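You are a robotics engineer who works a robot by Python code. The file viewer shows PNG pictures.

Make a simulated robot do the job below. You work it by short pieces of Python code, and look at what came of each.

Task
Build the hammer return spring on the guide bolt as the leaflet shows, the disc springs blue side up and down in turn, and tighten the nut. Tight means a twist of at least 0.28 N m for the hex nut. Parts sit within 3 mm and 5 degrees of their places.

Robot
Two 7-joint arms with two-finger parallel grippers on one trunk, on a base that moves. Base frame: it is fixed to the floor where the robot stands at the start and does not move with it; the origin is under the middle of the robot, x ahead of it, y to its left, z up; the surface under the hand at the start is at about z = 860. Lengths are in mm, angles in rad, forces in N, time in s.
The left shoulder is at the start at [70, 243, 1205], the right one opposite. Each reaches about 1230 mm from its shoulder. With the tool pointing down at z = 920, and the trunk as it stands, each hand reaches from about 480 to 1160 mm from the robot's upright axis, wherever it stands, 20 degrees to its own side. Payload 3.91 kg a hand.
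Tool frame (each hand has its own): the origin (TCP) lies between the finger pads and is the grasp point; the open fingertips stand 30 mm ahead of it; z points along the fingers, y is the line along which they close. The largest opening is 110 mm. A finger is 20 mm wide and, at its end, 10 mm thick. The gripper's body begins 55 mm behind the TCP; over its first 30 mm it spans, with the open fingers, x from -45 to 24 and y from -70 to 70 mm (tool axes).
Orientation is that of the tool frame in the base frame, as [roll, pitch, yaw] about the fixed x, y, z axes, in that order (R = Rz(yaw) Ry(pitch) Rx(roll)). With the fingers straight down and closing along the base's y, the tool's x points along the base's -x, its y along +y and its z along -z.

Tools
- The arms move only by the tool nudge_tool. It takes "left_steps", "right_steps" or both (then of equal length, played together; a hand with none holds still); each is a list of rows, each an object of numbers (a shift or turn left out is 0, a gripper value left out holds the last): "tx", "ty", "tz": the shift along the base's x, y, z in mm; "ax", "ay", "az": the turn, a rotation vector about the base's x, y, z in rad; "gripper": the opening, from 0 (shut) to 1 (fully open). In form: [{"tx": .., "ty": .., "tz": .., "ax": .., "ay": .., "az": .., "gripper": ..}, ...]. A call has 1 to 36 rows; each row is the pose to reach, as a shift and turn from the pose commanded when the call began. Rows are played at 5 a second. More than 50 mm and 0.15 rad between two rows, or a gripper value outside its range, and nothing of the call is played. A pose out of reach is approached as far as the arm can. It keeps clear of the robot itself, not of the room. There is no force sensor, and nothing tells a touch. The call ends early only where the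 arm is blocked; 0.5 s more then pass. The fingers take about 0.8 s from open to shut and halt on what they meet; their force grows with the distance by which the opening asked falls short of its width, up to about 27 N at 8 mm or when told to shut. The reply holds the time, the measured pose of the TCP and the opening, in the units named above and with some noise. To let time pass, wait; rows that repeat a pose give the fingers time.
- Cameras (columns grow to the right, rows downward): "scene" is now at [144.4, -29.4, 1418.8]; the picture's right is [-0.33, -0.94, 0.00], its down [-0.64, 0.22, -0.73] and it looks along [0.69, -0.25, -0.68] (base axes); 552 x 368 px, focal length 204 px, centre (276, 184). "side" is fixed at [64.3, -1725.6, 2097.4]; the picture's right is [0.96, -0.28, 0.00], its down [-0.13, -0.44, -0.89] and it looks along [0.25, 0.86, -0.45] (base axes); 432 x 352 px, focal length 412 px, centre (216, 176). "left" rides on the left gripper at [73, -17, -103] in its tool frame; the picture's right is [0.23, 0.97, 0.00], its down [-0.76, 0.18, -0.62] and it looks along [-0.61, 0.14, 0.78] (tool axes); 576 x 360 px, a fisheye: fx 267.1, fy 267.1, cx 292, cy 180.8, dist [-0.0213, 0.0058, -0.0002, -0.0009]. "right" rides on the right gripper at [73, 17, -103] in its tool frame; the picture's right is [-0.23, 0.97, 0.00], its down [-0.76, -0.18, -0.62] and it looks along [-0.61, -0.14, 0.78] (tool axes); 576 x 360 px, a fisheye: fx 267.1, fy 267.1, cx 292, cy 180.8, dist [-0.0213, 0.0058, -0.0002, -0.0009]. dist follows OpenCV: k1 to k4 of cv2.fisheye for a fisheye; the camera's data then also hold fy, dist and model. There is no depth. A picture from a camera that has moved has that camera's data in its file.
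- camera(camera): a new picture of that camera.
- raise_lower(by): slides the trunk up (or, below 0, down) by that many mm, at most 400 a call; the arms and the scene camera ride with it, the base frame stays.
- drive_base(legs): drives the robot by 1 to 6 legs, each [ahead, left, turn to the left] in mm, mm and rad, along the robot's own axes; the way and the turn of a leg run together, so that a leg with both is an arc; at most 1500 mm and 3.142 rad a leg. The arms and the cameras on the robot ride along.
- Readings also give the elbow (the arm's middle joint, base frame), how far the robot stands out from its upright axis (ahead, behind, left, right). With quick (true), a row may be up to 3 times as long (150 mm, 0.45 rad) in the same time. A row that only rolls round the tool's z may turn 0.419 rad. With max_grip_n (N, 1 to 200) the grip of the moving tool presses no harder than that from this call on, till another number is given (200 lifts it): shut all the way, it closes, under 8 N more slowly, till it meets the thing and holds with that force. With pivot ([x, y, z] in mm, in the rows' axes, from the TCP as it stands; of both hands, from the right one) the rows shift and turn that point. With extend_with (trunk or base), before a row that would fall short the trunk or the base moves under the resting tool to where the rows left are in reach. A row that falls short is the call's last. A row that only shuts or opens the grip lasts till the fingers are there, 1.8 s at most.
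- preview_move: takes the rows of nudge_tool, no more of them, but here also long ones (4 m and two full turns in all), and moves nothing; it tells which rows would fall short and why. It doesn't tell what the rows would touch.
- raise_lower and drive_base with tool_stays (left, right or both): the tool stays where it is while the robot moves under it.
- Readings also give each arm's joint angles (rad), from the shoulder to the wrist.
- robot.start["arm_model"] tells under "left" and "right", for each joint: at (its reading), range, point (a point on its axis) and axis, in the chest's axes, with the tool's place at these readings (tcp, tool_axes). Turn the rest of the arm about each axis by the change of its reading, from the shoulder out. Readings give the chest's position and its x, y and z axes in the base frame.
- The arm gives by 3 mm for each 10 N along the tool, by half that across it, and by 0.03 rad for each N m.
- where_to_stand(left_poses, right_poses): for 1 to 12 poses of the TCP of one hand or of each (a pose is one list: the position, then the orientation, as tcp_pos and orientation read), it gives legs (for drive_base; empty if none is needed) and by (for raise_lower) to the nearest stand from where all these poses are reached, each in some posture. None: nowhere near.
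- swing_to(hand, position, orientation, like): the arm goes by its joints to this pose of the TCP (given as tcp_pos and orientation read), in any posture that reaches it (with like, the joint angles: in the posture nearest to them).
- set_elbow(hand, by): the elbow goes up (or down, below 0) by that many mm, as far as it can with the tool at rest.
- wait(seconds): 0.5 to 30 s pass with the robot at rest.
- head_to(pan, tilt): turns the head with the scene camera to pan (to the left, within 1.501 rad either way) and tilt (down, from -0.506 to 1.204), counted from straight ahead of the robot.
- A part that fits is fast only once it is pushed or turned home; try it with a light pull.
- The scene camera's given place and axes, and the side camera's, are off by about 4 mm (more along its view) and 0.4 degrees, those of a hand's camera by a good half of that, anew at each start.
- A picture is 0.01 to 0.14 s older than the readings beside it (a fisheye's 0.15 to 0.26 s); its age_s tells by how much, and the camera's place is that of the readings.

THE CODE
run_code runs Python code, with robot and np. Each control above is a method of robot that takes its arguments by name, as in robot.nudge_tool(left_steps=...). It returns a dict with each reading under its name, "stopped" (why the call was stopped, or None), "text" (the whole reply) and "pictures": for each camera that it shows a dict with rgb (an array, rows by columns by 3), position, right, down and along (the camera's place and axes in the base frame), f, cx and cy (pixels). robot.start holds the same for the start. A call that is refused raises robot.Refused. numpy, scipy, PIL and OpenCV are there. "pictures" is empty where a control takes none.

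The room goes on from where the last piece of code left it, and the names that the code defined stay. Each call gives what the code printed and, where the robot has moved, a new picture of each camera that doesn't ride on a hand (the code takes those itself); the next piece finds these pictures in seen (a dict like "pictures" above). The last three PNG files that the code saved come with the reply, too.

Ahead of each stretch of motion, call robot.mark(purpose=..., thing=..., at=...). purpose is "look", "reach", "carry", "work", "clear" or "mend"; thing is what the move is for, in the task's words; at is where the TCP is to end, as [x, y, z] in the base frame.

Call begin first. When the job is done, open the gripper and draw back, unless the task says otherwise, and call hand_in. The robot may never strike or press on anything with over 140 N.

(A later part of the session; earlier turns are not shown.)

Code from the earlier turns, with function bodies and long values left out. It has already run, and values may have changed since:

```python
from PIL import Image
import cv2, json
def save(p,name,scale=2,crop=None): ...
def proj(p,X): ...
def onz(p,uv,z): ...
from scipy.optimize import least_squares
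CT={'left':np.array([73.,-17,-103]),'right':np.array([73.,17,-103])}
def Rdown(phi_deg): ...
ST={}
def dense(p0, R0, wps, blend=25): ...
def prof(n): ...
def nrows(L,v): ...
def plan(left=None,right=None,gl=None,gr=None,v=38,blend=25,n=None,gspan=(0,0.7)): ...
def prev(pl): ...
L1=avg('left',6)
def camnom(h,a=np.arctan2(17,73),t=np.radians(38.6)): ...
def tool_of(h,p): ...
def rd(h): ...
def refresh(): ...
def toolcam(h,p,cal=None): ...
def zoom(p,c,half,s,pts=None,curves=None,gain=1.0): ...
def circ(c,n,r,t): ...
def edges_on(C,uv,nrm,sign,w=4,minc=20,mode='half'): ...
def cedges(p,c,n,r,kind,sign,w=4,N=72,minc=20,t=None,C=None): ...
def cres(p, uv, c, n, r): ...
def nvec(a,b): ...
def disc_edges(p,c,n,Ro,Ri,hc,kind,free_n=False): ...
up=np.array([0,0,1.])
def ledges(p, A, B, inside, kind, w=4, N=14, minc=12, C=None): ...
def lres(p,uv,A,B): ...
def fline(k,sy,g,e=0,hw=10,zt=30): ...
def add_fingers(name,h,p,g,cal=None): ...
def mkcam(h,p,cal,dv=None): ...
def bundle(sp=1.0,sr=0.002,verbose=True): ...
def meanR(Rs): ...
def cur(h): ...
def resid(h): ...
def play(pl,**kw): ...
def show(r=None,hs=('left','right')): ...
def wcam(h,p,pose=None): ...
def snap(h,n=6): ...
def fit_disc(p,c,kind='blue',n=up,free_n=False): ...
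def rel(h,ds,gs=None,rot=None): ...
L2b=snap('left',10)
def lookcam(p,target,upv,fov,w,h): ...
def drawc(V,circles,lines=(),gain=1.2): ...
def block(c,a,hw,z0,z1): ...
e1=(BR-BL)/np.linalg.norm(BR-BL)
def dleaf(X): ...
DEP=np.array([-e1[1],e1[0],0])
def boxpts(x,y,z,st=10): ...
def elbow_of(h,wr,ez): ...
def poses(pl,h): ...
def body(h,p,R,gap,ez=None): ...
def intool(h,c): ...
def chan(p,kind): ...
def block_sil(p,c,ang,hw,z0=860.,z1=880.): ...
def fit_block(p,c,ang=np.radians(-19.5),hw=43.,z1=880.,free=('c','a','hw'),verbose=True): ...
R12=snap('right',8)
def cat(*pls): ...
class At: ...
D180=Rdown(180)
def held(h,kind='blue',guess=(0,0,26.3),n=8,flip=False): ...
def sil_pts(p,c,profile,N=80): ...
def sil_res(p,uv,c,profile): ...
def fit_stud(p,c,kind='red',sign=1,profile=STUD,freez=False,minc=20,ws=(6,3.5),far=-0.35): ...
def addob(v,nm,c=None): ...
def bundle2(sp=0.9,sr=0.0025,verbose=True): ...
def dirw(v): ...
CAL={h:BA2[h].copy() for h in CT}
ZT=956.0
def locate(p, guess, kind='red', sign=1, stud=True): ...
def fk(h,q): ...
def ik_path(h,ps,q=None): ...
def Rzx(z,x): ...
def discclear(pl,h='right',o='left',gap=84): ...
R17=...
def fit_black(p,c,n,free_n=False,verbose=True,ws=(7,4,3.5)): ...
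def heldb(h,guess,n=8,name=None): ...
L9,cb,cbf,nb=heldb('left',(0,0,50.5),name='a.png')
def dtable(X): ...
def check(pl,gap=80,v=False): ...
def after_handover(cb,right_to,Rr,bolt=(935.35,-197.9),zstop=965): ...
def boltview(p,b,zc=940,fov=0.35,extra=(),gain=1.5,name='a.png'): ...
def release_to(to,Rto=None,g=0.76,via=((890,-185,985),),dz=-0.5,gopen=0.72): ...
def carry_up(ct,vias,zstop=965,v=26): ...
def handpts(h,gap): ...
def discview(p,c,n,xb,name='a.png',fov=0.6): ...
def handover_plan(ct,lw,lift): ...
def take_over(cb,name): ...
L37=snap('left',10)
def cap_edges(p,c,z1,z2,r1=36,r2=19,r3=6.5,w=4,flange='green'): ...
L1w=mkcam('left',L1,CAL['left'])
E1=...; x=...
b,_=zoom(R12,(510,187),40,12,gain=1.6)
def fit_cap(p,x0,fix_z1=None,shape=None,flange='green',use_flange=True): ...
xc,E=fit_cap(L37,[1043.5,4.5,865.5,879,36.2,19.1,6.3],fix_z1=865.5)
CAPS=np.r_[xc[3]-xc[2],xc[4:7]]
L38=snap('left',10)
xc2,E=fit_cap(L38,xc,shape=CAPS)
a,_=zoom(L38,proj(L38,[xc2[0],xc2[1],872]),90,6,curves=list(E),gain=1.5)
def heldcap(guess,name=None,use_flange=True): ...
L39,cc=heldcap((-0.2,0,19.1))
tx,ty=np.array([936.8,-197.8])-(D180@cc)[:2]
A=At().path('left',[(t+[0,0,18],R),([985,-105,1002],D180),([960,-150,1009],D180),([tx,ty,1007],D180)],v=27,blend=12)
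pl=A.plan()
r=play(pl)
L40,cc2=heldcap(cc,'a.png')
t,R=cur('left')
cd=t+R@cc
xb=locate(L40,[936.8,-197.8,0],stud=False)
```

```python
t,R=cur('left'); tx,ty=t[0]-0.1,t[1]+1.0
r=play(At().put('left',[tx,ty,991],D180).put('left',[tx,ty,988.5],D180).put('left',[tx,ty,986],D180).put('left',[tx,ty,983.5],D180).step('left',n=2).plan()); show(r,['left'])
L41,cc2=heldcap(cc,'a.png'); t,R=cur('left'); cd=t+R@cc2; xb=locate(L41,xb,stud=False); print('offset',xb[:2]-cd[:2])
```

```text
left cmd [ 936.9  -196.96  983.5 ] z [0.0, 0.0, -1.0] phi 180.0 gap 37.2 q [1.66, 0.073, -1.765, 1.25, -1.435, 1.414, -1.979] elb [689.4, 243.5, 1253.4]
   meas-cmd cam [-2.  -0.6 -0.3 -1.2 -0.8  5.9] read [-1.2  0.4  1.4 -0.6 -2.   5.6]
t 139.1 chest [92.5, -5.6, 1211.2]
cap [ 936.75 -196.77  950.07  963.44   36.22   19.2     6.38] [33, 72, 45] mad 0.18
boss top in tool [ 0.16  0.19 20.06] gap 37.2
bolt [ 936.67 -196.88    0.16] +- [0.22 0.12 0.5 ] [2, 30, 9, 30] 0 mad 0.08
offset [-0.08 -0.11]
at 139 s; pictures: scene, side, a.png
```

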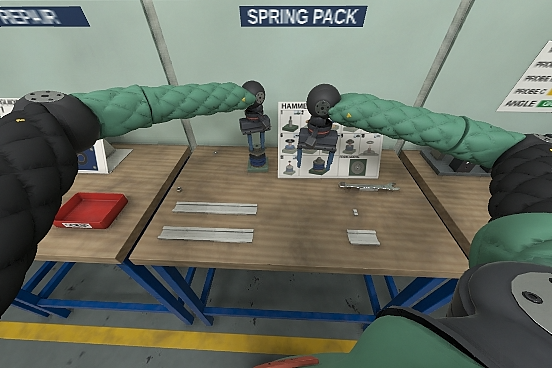

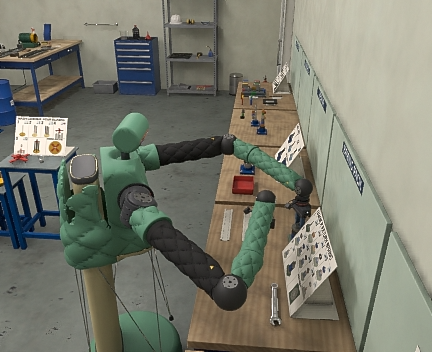

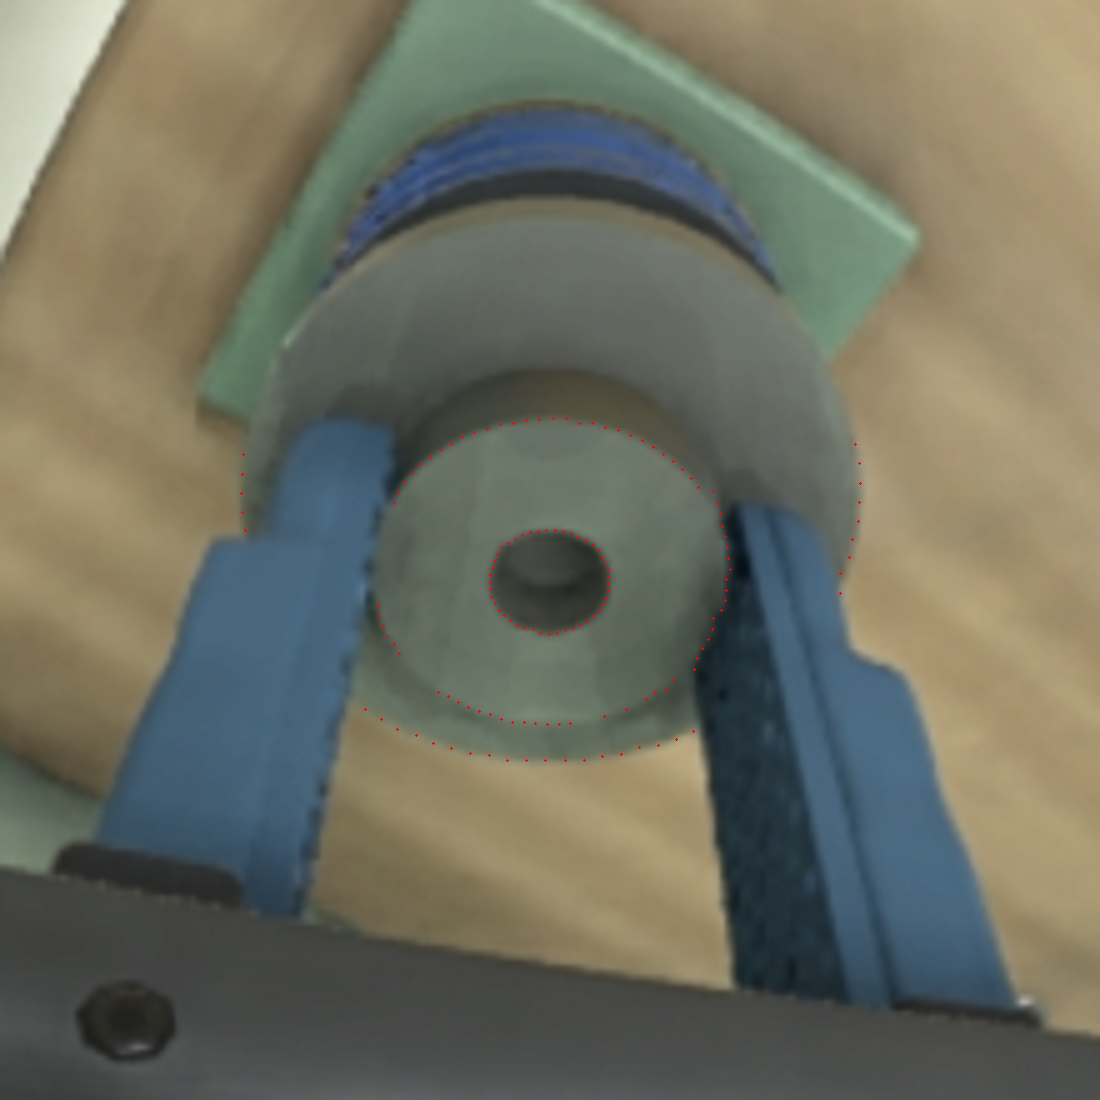

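```python
t,R=cur('left')
r=play(At().path('left',[([t[0],t[1],960],D180)],v=7).step('left',n=2).plan()); show(r,['left'])
L42,cc2=heldcap(cc,'a.png'); t,R=cur('left'); cd=t+R@cc2; xb=locate(L42,xb,stud=False); print('offset',xb[:2]-cd[:2],'boss top true z',cd[2]-xb[2])
```

```text
left cmd [ 936.9  -196.96  960.  ] z [0.0, 0.0, -1.0] phi 180.0 gap 37.2 q [1.637, 0.072, -1.775, 1.244, -1.45, 1.393, -1.979] elb [690.7, 245.6, 1240.5]
   meas-cmd cam [-2.3  0.7  0.3 -1.1 -0.5  5.9] read [-1.9  0.1  1.3 -2.6 -2.   5.6]
t 140.6 chest [92.4, -5.7, 1211.3]
cap [ 936.7  -196.78  926.41  939.77   36.22   19.19    6.37] [32, 51, 1] mad 0.17
boss top in tool [ 0.21  0.18 20.23] gap 37.2
bolt [ 936.44 -196.91   -0.53] +- [0.2  0.11 0.38] [3, 30, 9, 30] 0 mad 0.11
offset [-0.25 -0.14] boss top true z 940.2997493410737
at 141 s; pictures: scene, side, a.png
```

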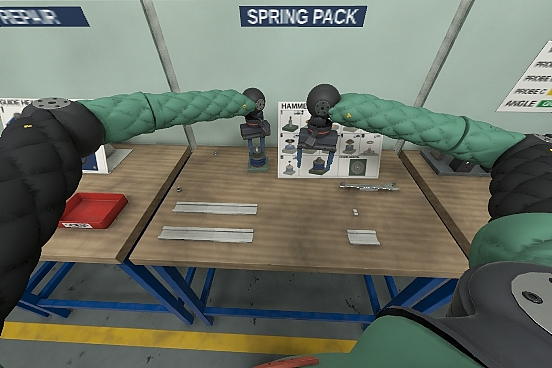

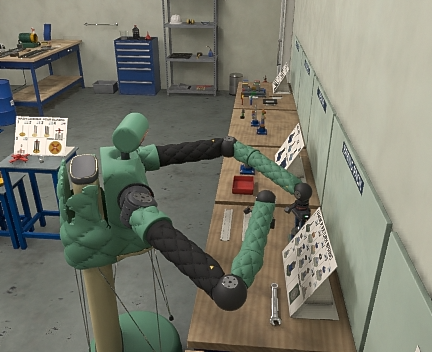

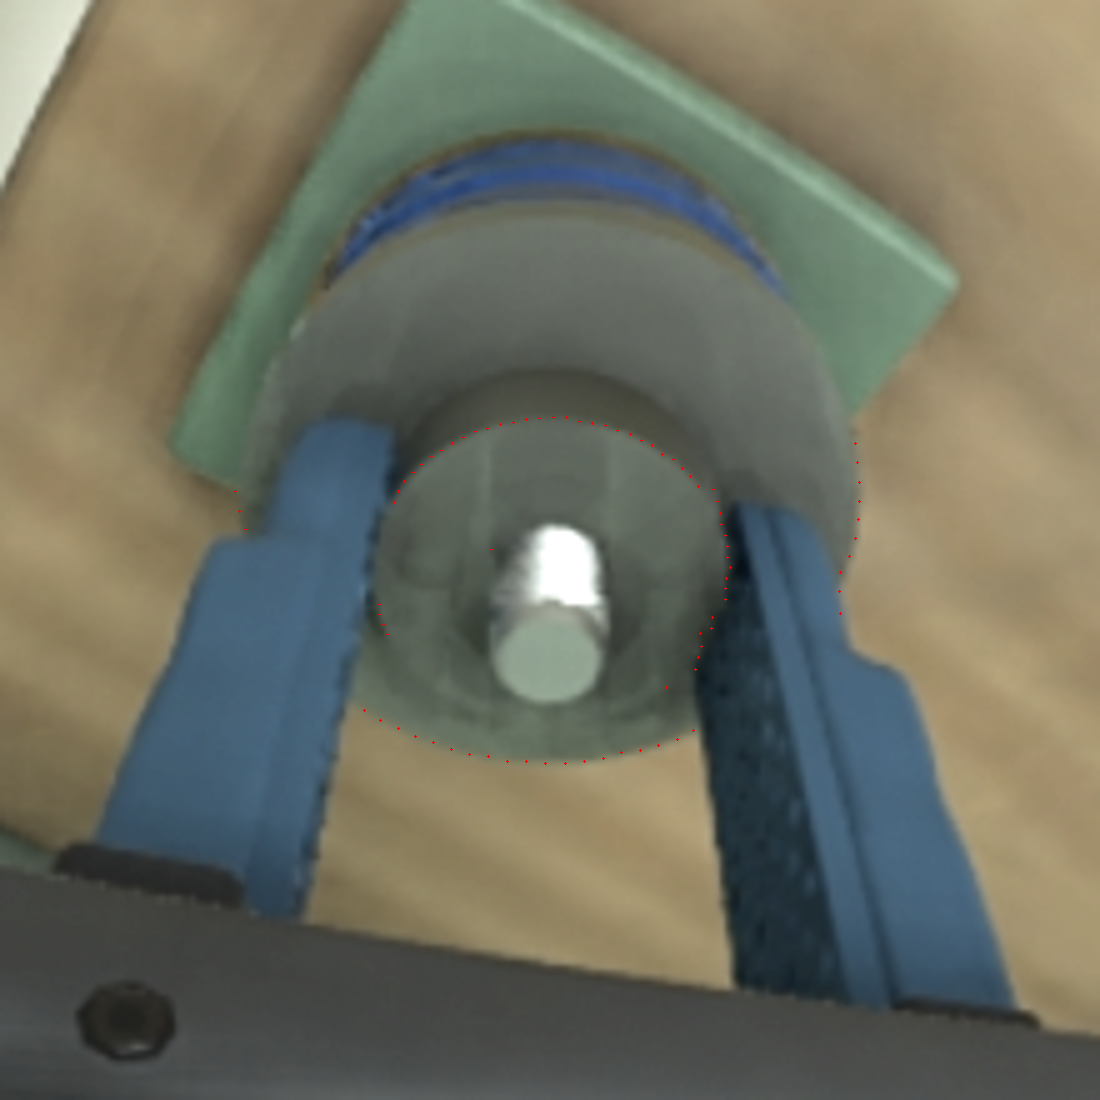

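```python
for nm,p in(('L37',L37),('L1',L1w),('L38',L38),('L2b',L2b)):
    pts=[]
    for s_ in np.arange(-420,-120,12.):
        a_=DEP*1110+e1*s_; a_[2]=859.7
        e=ledges(p,a_,a_+e1*10,a_+DEP*30,'green',w=7,N=2,minc=10)
        for uv in e: X=onz(p,uv,859.7); pts.append([X@e1,X@DEP])
    pts=np.array(pts); print(nm,pts[::2].round(0).tolist())
# washer
def ring_edges(p,c,ro,ri,kind='green',w=4,minc=6):
    return cedges(p,c,up,ro,kind,1,w,N=48,minc=minc),cedges(p,c,up,ri,kind,-1,min(w,3.5),N=32,minc=minc)
c=np.array([1106,-26.5,862.]); eo,ei=ring_edges(L37,c,12,6.5)
s=least_squares(lambda x:np.r_[cres(L37,eo,[x[0],x[1],861.5],up,x[2]),cres(L37,ei,[x[0],x[1],861.5],up,x[3])],[1106,-26.5,12,6.5],loss='soft_l1',f_scale=0.3); print('washer',s.x,'d',DEP[:2]@s.x[:2],'s',e1[:2]@s.x[:2]); cW=s.x[:2]
# the other hand as seen at the hand-over, with tool-frame boxes drawn
def drawbox(a,p,t,R,xr,yr,zr,s,col):
    C=np.array([[x,y,z] for x in xr for y in yr for z in zr],float)
    for i in range(8):
        for j in range(i):
            if (C[i]!=C[j]).sum()==1:
                uv=(proj(p,t+np.linspace(C[i],C[j],12)@R.T)+.5)*s
                cv2.polylines(a,[uv.round().astype(np.int32)],False,col,1)
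a=np.array(Image.fromarray(np.clip(L9['rgb']*1.8,0,255).astype(np.uint8)).resize((576*7,360*7),Image.BICUBIC)); t,R=R17['pose']
drawbox(a,L9,t,R,(-45,24),(-55,55),(-85,-55),7,(255,0,0)); drawbox(a,L9,t,R,(-55,-54),(-25,25),(-115,-85),7,(0,255,0))
Image.fromarray(a[:1100,1300:2700]).save('a.png')
save(seen['side'],'b.png',12,(265,160,335,235))
```

```text
L37 [[-290.0, 1116.0], [-277.0, 1115.0], [-265.0, 1115.0], [-253.0, 1114.0], [-241.0, 1114.0], [-229.0, 1113.0], [-217.0, 1113.0], [-205.0, 1112.0], [-193.0, 1112.0], [-182.0, 1111.0], [-170.0, 1111.0], [-158.0, 1110.0], [-146.0, 1110.0], [-134.0, 1109.0], [-123.0, 1108.0]]
L1 [[-361.0, 1113.0], [-349.0, 1114.0], [-337.0, 1114.0], [-325.0, 1112.0], [-314.0, 1112.0], [-301.0, 1112.0], [-290.0, 1111.0], [-278.0, 1111.0], [-266.0, 1111.0], [-254.0, 1109.0], [-242.0, 1109.0], [-230.0, 1109.0], [-219.0, 1109.0], [-207.0, 1108.0], [-195.0, 1108.0], [-183.0, 1107.0], [-171.0, 1107.0], [-160.0, 1107.0], [-148.0, 1106.0], [-136.0, 1106.0], [-125.0, 1105.0]]
L38 [[-241.0, 1112.0], [-230.0, 1111.0], [-218.0, 1111.0], [-206.0, 1111.0], [-194.0, 1110.0], [-182.0, 1109.0], [-171.0, 1109.0], [-159.0, 1108.0], [-148.0, 1107.0], [-136.0, 1107.0], [-125.0, 1106.0]]
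L2b [[-195.0, 1108.0], [-183.0, 1107.0], [-171.0, 1107.0], [-160.0, 1106.0], [-147.0, 1107.0], [-136.0, 1105.0], [-124.0, 1106.0]]
washer [1106.62  -26.66   11.94    5.95] d 1051.5620639168276 s -345.7504327178754
at 141 s; pictures: a.png, b.png
```

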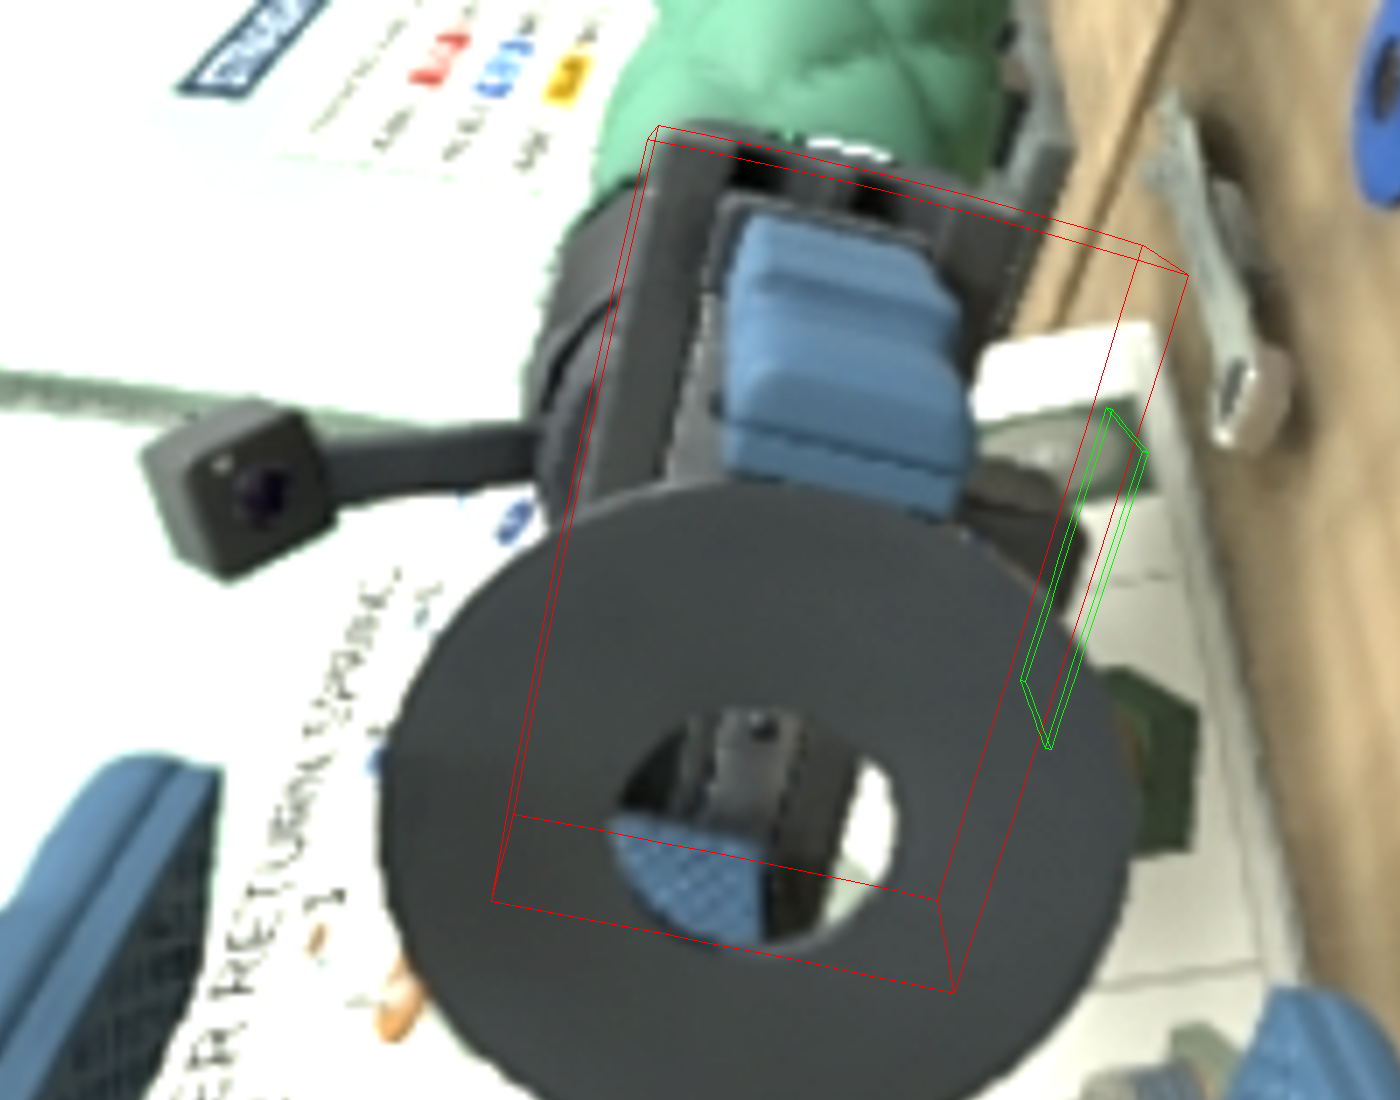

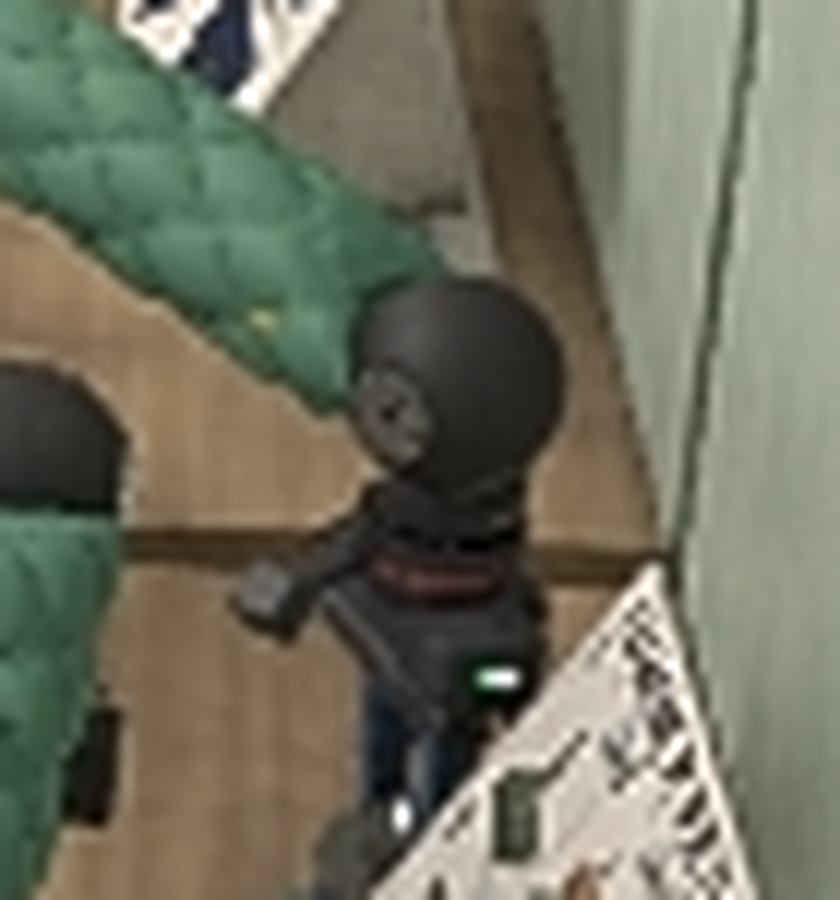

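```python
def handpts(h,gap):
    pts=[boxpts((-10,10),(gap/2,gap/2+10),(10,30)),boxpts((-10,10),(-gap/2-10,-gap/2),(10,30)),boxpts((-11,11),(gap/2,gap/2+18),(-55,10)),boxpts((-11,11),(-gap/2-18,-gap/2),(-55,10)),
         boxpts((-28,26),(-56,56),(-140,-55)),boxpts((-50,-24),(-24,24),(-125,-55))]
    P_=np.vstack(pts); r=np.zeros(len(P_))
    return np.vstack([P_,CT[h]+[6,0,-6],[0,0,-190]]),np.r_[r,24,47]
WALL=1114.
D168=Rdown(168); t,R=cur('left')
A=At(); A.step('left',g=0.38).step('left',g=0.44).step('left',g=0.46)
A.path('left',[(t+[1,0,30],R),([965,-172,1000],R),([1070,-55,975],D168),([1104,-27,930],D168)],v=33,blend=14,g=0.36,gspan=(0.4,0.9)); A.step('left',n=2); pl=A.plan(); o=check(pl,50); pv=robot.preview_move(**pl)['text']; print(pv)
print(robot.preview_move(**At().path('left',[([1107,-27,886],D168)]).plan())['text'])
assert 'every row' in pv
robot.mark(purpose='reach',thing='washer',at=[1106.6,-26.7,888])
r=play(pl); show(r,['left'])
L43=snap('left',10); save(L43,'a.png',2.4)
def fit_ring(p,c,ro=12.0,ri=6.3,kind='green',free='xy',name=None,ws=(5,3.5),minc=6):
    x=np.r_[c,ro,ri].astype(float)
    for w in ws:
        eo,ei=ring_edges(p,x[:3],x[3],x[4],kind,w,minc); x0=x.copy()
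        f=lambda x:np.r_[cres(p,eo,x[:3],up,x[3]),cres(p,ei,x[:3],up,x[4]),(x[2:]-np.array([c[2],ro,ri]))*[0.01 if 'z' in free else 30,0.01 if 'r' in free else 30,0.01 if 'r' in free else 30]]
        s=least_squares(f,x,loss='soft_l1',f_scale=0.3); x=s.x
    print('ring',x,len(eo),len(ei),'mad %.2f'%np.median(np.abs(s.fun)))
    if name: a,_=zoom(p,proj(p,x[:3]),40,12,curves=[eo,ei],gain=1.4); Image.fromarray(a).save(name)
    return x
xw=fit_ring(L43,[1106.6,-26.7,861],free='xyr',name='b.png')
```

```text
clear L leaf hand/arm 24/63 wall 12 table hand/arm 40/215 | R leaf 141/219 wall 300 table 140/217 | between 118
   left end q [ 1.56  0.11 -1.77  0.82 -1.44  1.42 -2.65] elbow [ 691.  264. 1202.] j7 range -2.65 -1.99 j4 max 1.24
every row is in reach
every row is in reach
left cmd [1104.  -27.  930.] z [0.0, 0.0, -1.0] phi 168.0 gap 39.9 q [1.573, 0.115, -1.785, 0.827, -1.422, 1.403, -2.648] elb [691.0, 268.1, 1203.6]
   meas-cmd cam [-0.5  0.5  0.4 -4.2  4.4  4.8] read [-0.8  0.3  0.5 -4.3  1.9  4.8]
t 145.3 chest [92.1, -4.8, 1211.5]
ring [1106.    -25.84  861.     11.95    6.1 ] 48 32 mad 0.14
at 145 s; pictures: scene, side, a.png, b.png
```

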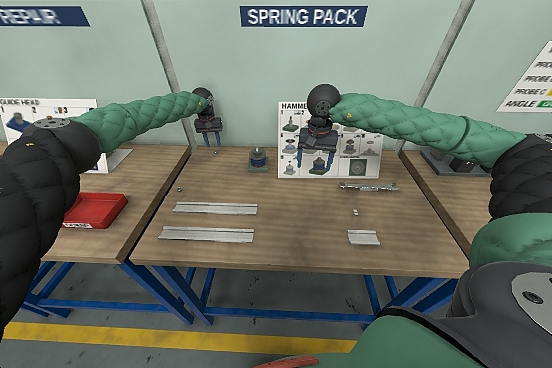

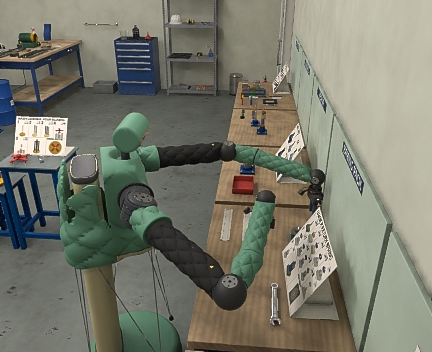

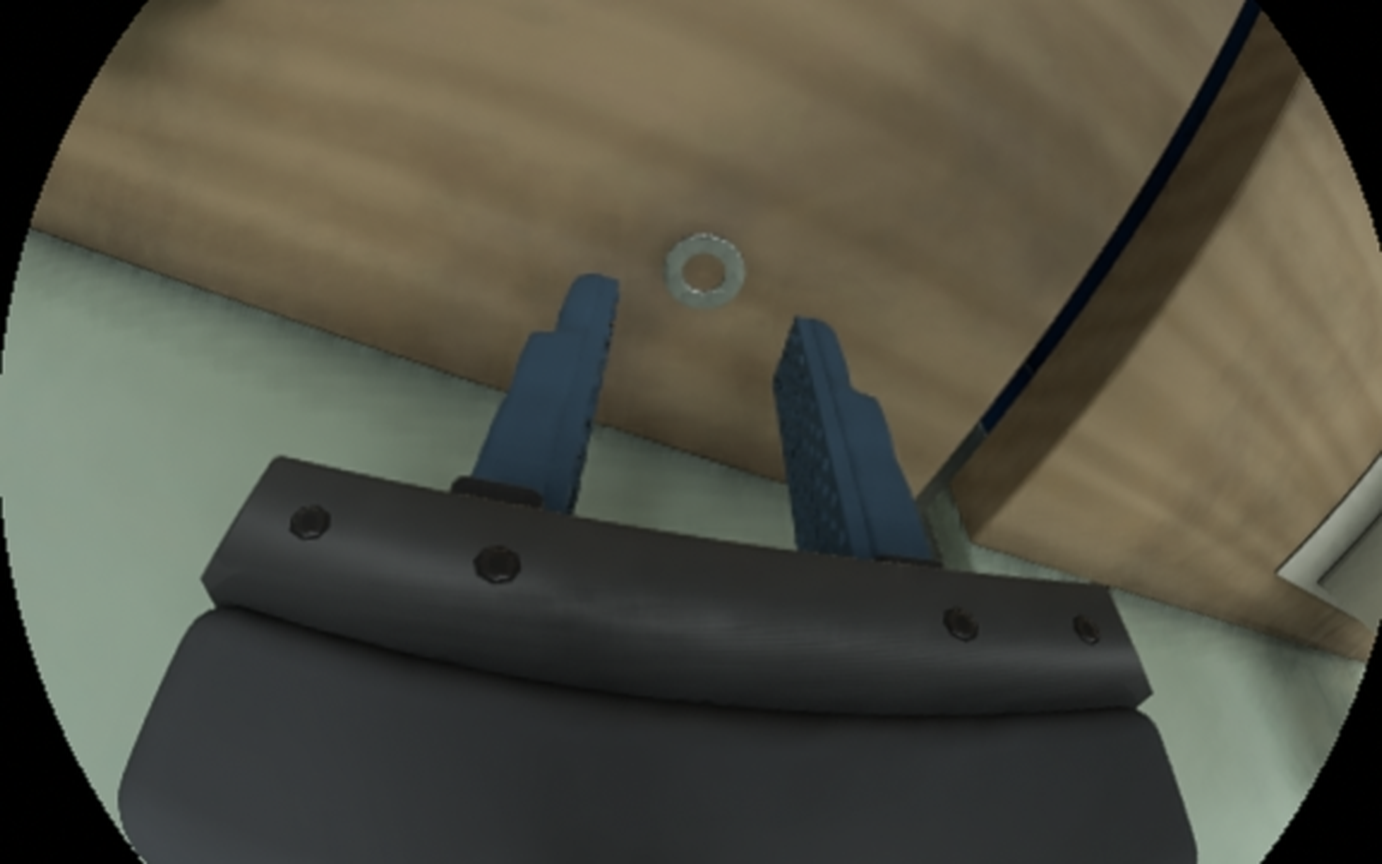

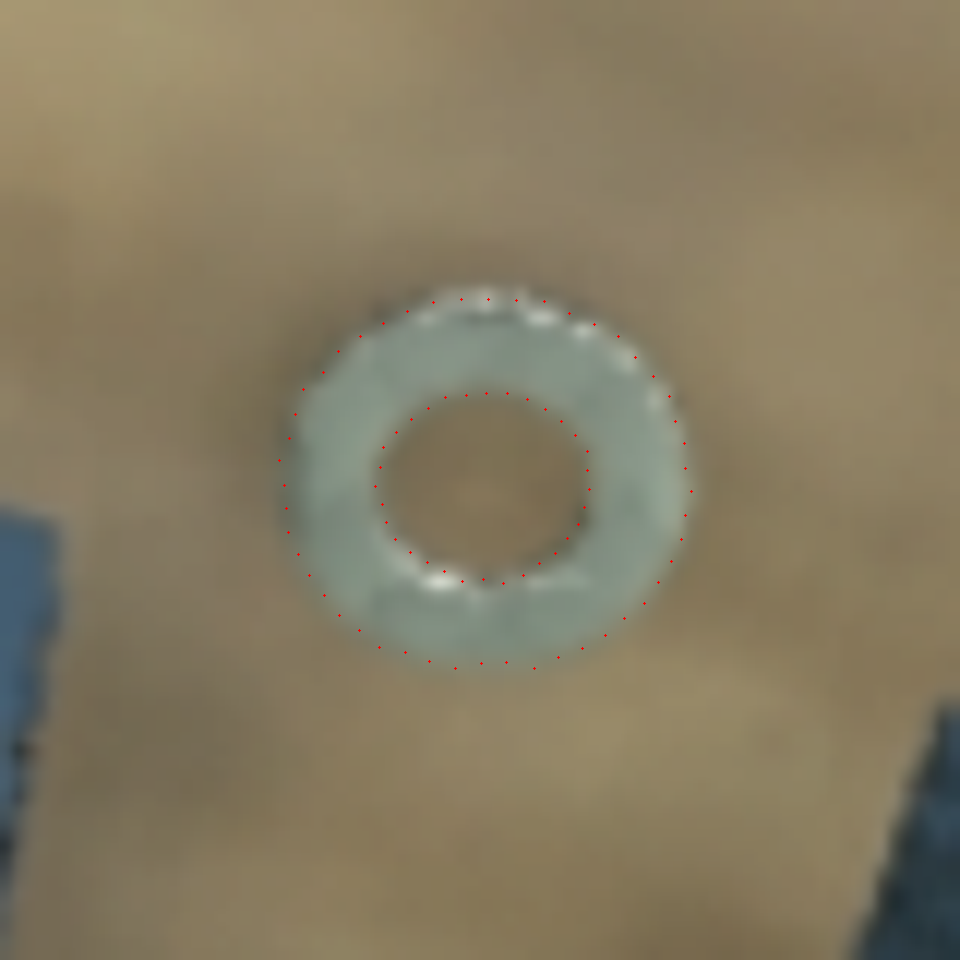

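```python
A=At().path('left',[([xw[0],xw[1],897],D168),([xw[0],xw[1],886.3],D168)],g=0.30,v=12,blend=4).step('left',n=2)
r=play(A.plan()); show(r,['left'])
L44=snap('left',10); t,R=cur('left'); xw2=fit_ring(L44,[xw[0],xw[1],t[2]-28.0],ro=11.95,ri=6.15,free='xyz',name='a.png'); print(intool('left',xw2[:3]))
xw2=fit_ring(L44,[xw[0],xw[1],t[2]-28.0],ro=11.95,ri=6.15); cw=intool('left',xw2[:3]); print(cw)
```

```text
left cmd [1106.    -25.84  886.3 ] z [0.0, 0.0, -1.0] phi 168.0 gap 33.2 q [1.529, 0.103, -1.794, 0.794, -1.443, 1.367, -2.663] elb [688.3, 260.6, 1180.9]
   meas-cmd cam [-1.4  1.6  1.7 -1.7 -2.5  4.6] read [-1.4  2.   3.4 -2.4 -3.6  3.8]
t 146.8 chest [92.0, -5.6, 1212.0]
ring [1106.04  -27.18  857.95   11.95    6.14] 48 32 mad 0.18
[-0.32 -1.3  28.35]
ring [1105.85  -27.18  858.3    11.95    6.14] 48 32 mad 0.19
[-0.13 -1.34 28.  ]
at 147 s; pictures: scene, side, a.png
```

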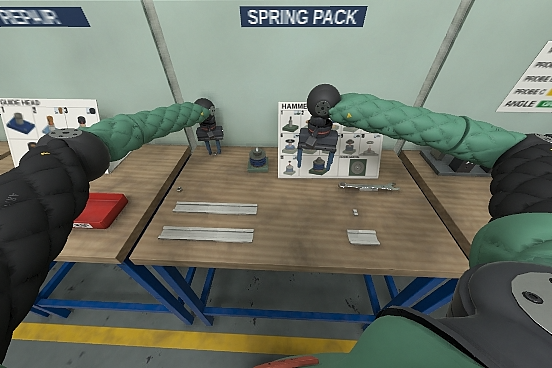

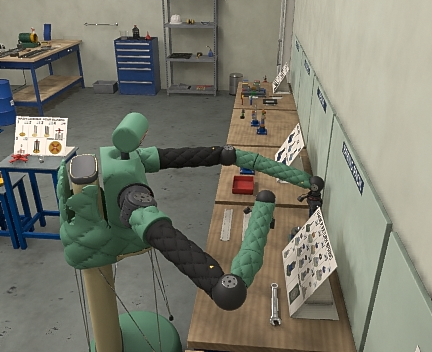

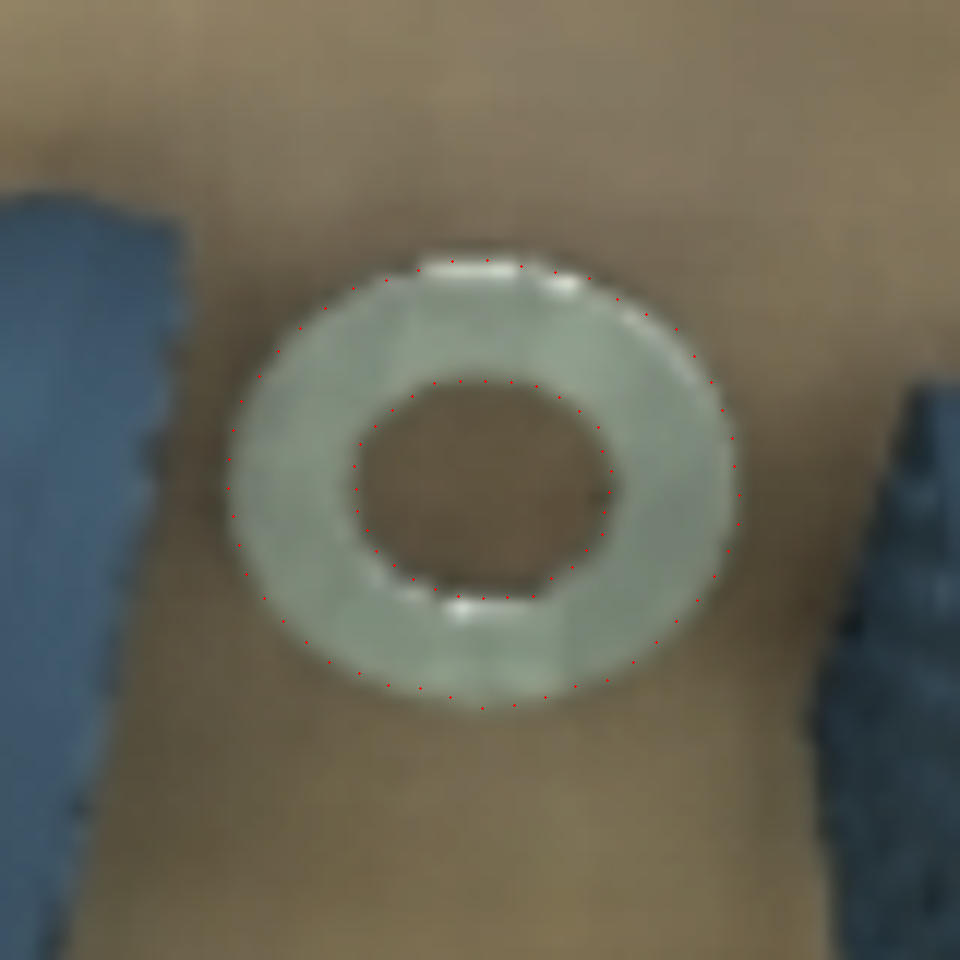

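```python
r=play(At().step('left',(0,0,0.2),g=0.1).plan(),max_grip_n=10); print(ST['left_finger_gap'])
robot.mark(purpose='carry',thing='washer onto the guide bolt',at=[936.7,-197,971])
t,R=cur('left'); r=play(At().path('left',[(t+[-3,-2,14],R)],v=6).plan()); show(r,['left'])
L45=snap('left',10); t,R=cur('left'); xw2=fit_ring(L45,t+R@[0,0,28.3],ro=11.95,ri=6.15,name='a.png'); cw=intool('left',xw2[:3]); print(cw)
print(intool('left',fit_ring(L45,t+R@[0,0,28.3],ro=11.95,ri=6.15,free='xyz')[:3]))
```

```text
22.8
left cmd [1103.    -27.84  900.5 ] z [0.0, 0.0, -1.0] phi 168.0 gap 23.0 q [1.543, 0.11, -1.792, 0.82, -1.442, 1.377, -2.646] elb [691.1, 267.0, 1191.1]
   meas-cmd cam [-2.3  1.5 -0.2  1.3 -2.2  3.3] read [-1.9  0.8  0.7  0.4 -1.1  2.8]
t 150.0 chest [91.9, -4.8, 1211.6]
ring [1104.04  -28.09  872.2    11.96    6.14] 28 32 mad 0.30
[-1.07 -0.03 28.3 ]
ring [1103.73  -28.12  872.73   11.96    6.13] 29 32 mad 0.29
[-0.77 -0.12 27.77]
at 150 s; pictures: scene, side, a.png
```

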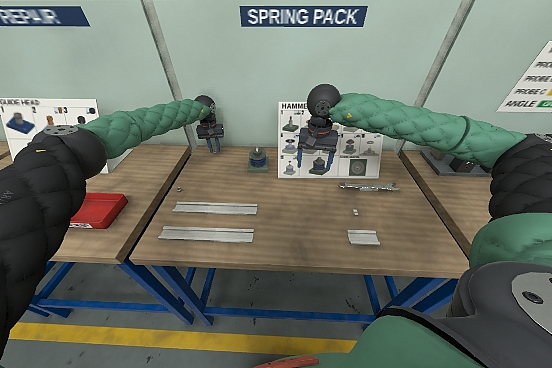

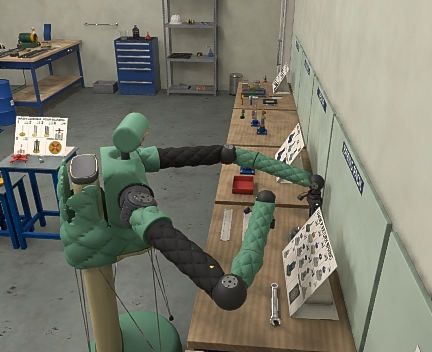

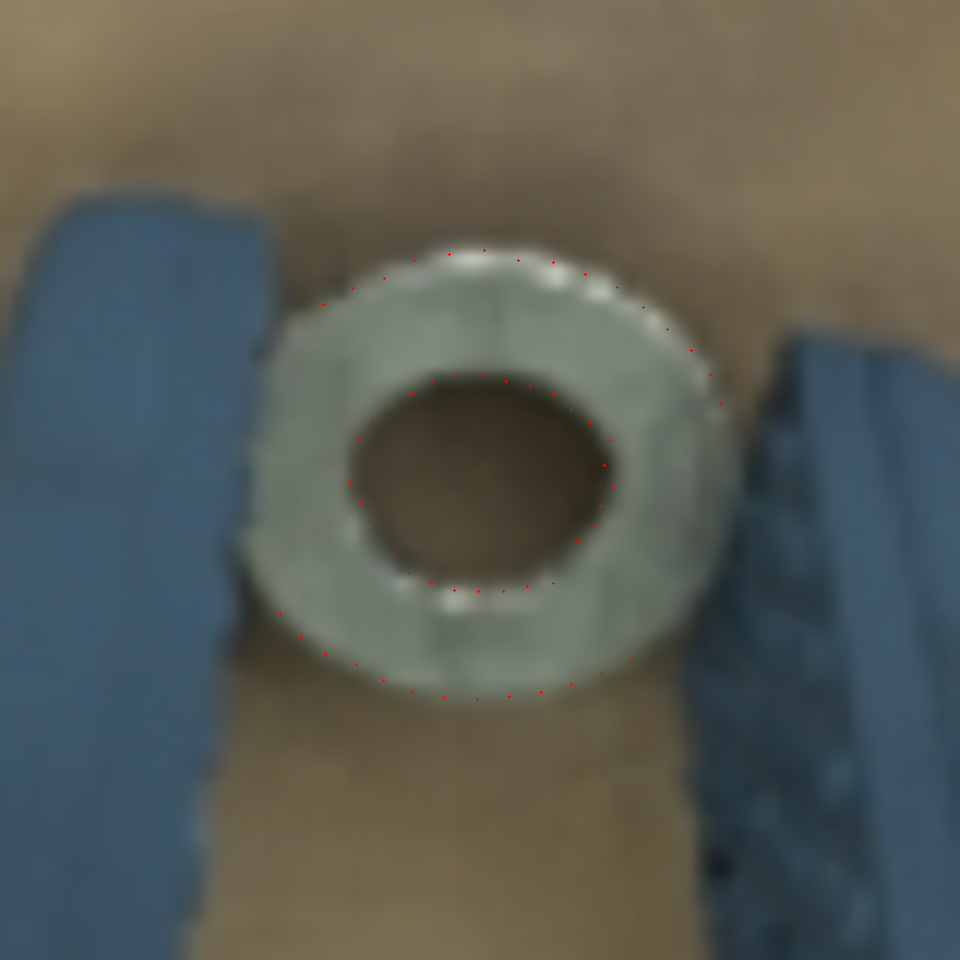

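```python
cw=np.array([-1.0,-0.03,28.3]); t,R=cur('left'); tx,ty=np.array([936.6,-197.1])-(D180@cw)[:2]
A=At().path('left',[(t+[-12,-8,20],R),([990,-142,998],D180),([tx,ty,1001],D180)],v=27,blend=14); A.path('left',[([tx,ty,989],D180)],v=7); A.step('left',n=2)
pl=A.plan(); check(pl,24)
r=play(pl); show(r,['left'])
L46=snap('left',12); t,R=cur('left'); cd=t+R@cw; xb=locate(L46,[936.6,-197.1,0],stud=False); print('offset',xb[:2]-cd[:2])
def smallview(p,xb,cd,name='a.png',rr=(11.95,6.15),gain=1.6,fov=0.3):
    V=lookcam(p,[xb[0],xb[1],ZT+xb[2]],[1,0,0],fov,700,800); a=np.clip(V['rgb']*gain,0,255).astype(np.uint8); b_=a.copy(); b=list(xb[:2]); dz=xb[2]
    for cc,r_,col in[(cd,rr[0],(255,0,0)),(cd,rr[1],(255,0,0)),(b+[940.3+dz],19.2,(0,255,0)),(b+[ZT+dz],4.85,(0,255,0))]:
        for u,v in proj(V,circ(cc,up,r_,np.linspace(0,2*np.pi,60))): cv2.circle(b_,(int(round(u)),int(round(v))),1,col,-1)
    Image.fromarray(np.hstack([a,b_])).save(name)
smallview(L46,xb,cd); save(L46,'b.png',2.4)
```

```text
clear L leaf hand/arm 29/74 wall 15 table hand/arm 16/191 | R leaf 144/219 wall 300 table 140/219 | between 116
   left end q [ 1.67  0.07 -1.77  1.24 -1.41  1.42 -1.99] elbow [ 689.  240. 1261.] j7 range -2.65 -1.99 j4 max 1.24
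left cmd [ 935.6  -197.07  989.  ] z [0.0, 0.0, -1.0] phi 180.0 gap 23.0 q [1.66, 0.079, -1.756, 1.253, -1.433, 1.421, -1.984] elb [688.8, 248.5, 1252.4]
   meas-cmd cam [-2.8  0.7 -0.1 -4.1  1.8  2.3] read [-0.1  0.7  0.1 -3.6  2.  -0.4]
t 154.2 chest [90.8, -6.1, 1210.6]
bolt [ 936.62 -197.34    0.42] +- [0.2  0.1  0.43] [4, 30, 10, 30] 0 mad 0.06
offset [ 0.02 -0.24]
at 154 s; pictures: scene, side, a.png, b.png
```

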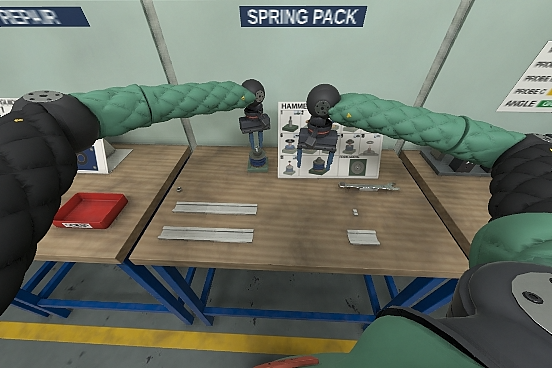

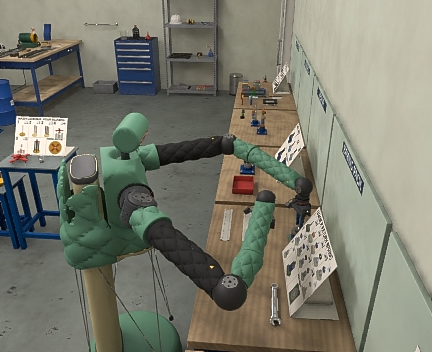

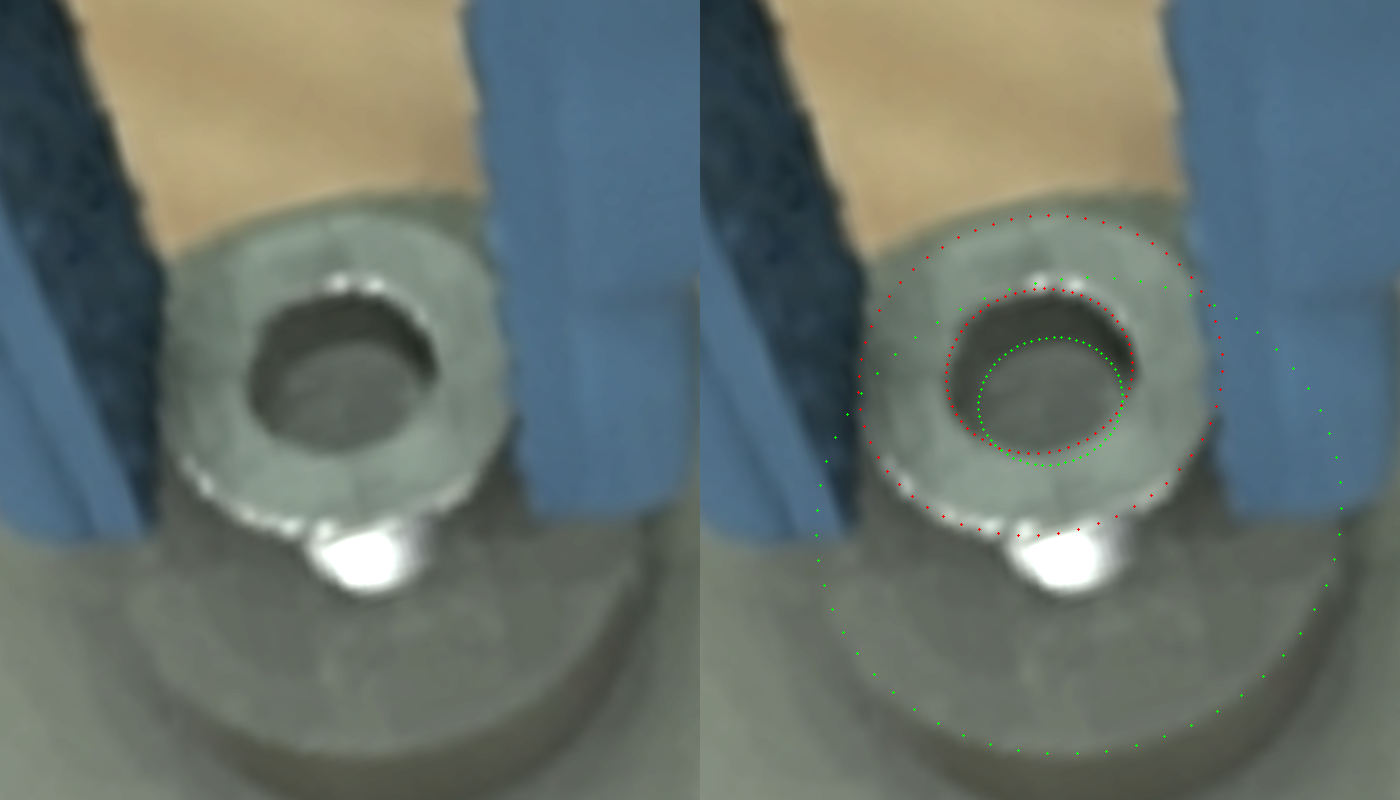

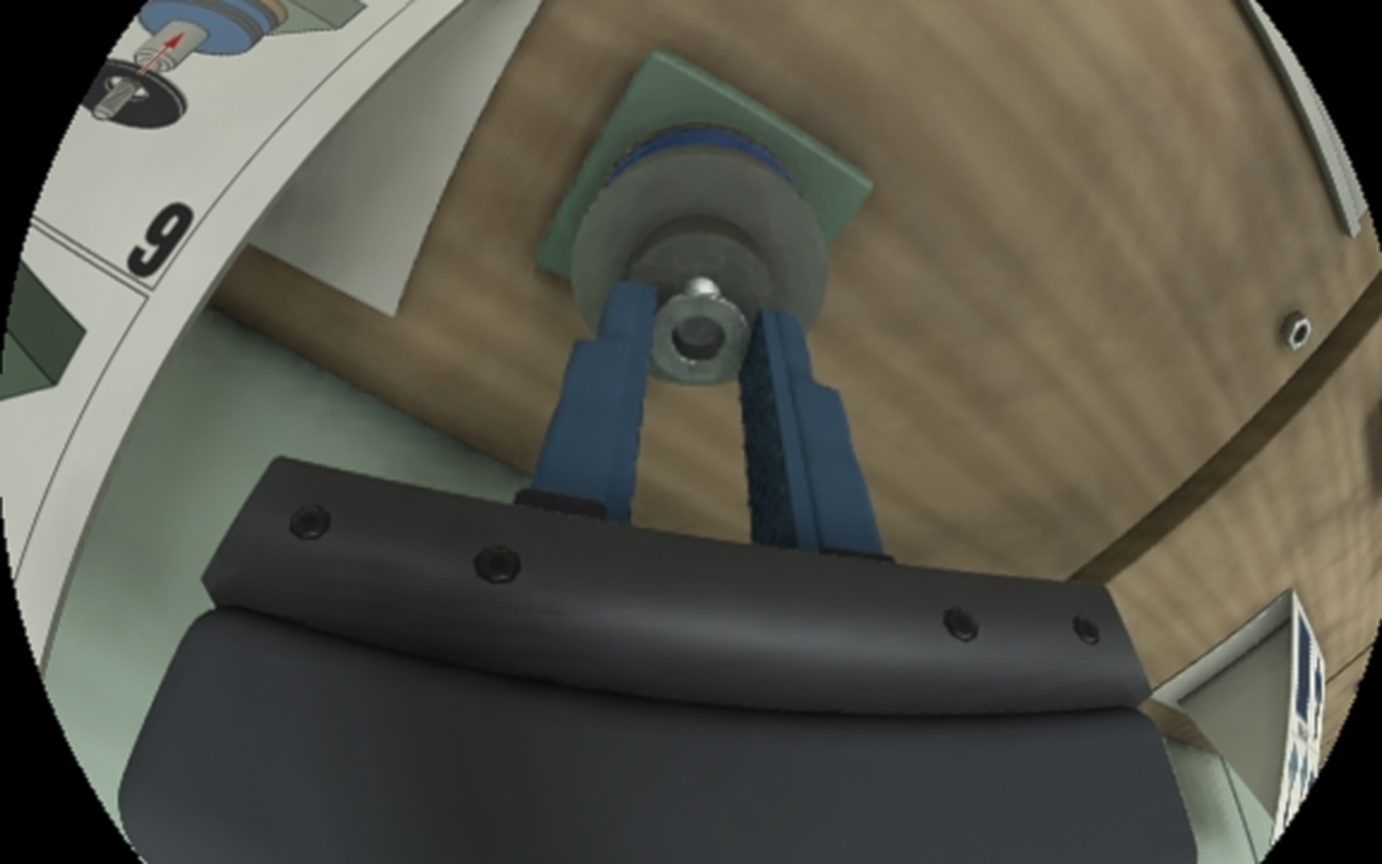

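```python
t,R=cur('left'); tx,ty=t[0],t[1]-0.1
r=play(At().put('left',[tx,ty,987.5],D180).put('left',[tx,ty,985.3],D180).put('left',[tx,ty,983],D180).step('left',n=2).plan()); show(r,['left'])
L47=snap('left',12); t,R=cur('left'); cd=t+R@cw; xb=locate(L47,xb,stud=False); print('offset',xb[:2]-cd[:2]); smallview(L47,xb,cd)
```

```text
left cmd [ 935.6  -197.17  983.  ] z [0.0, 0.0, -1.0] phi 180.0 gap 23.0 q [1.656, 0.079, -1.759, 1.255, -1.44, 1.415, -1.983] elb [692.1, 250.4, 1251.4]
   meas-cmd cam [-2.2  0.7  1.  -3.4 -0.7 -0.4] read [-0.9  1.1  0.7 -4.6  0.  -1.6]
t 155.7 chest [90.6, -6.0, 1210.6]
bolt [ 936.97 -197.66   -0.7 ] +- [0.2  0.1  0.41] [4, 30, 10, 30] 0 mad 0.07
offset [ 0.37 -0.46]
at 156 s; pictures: scene, side, a.png
```

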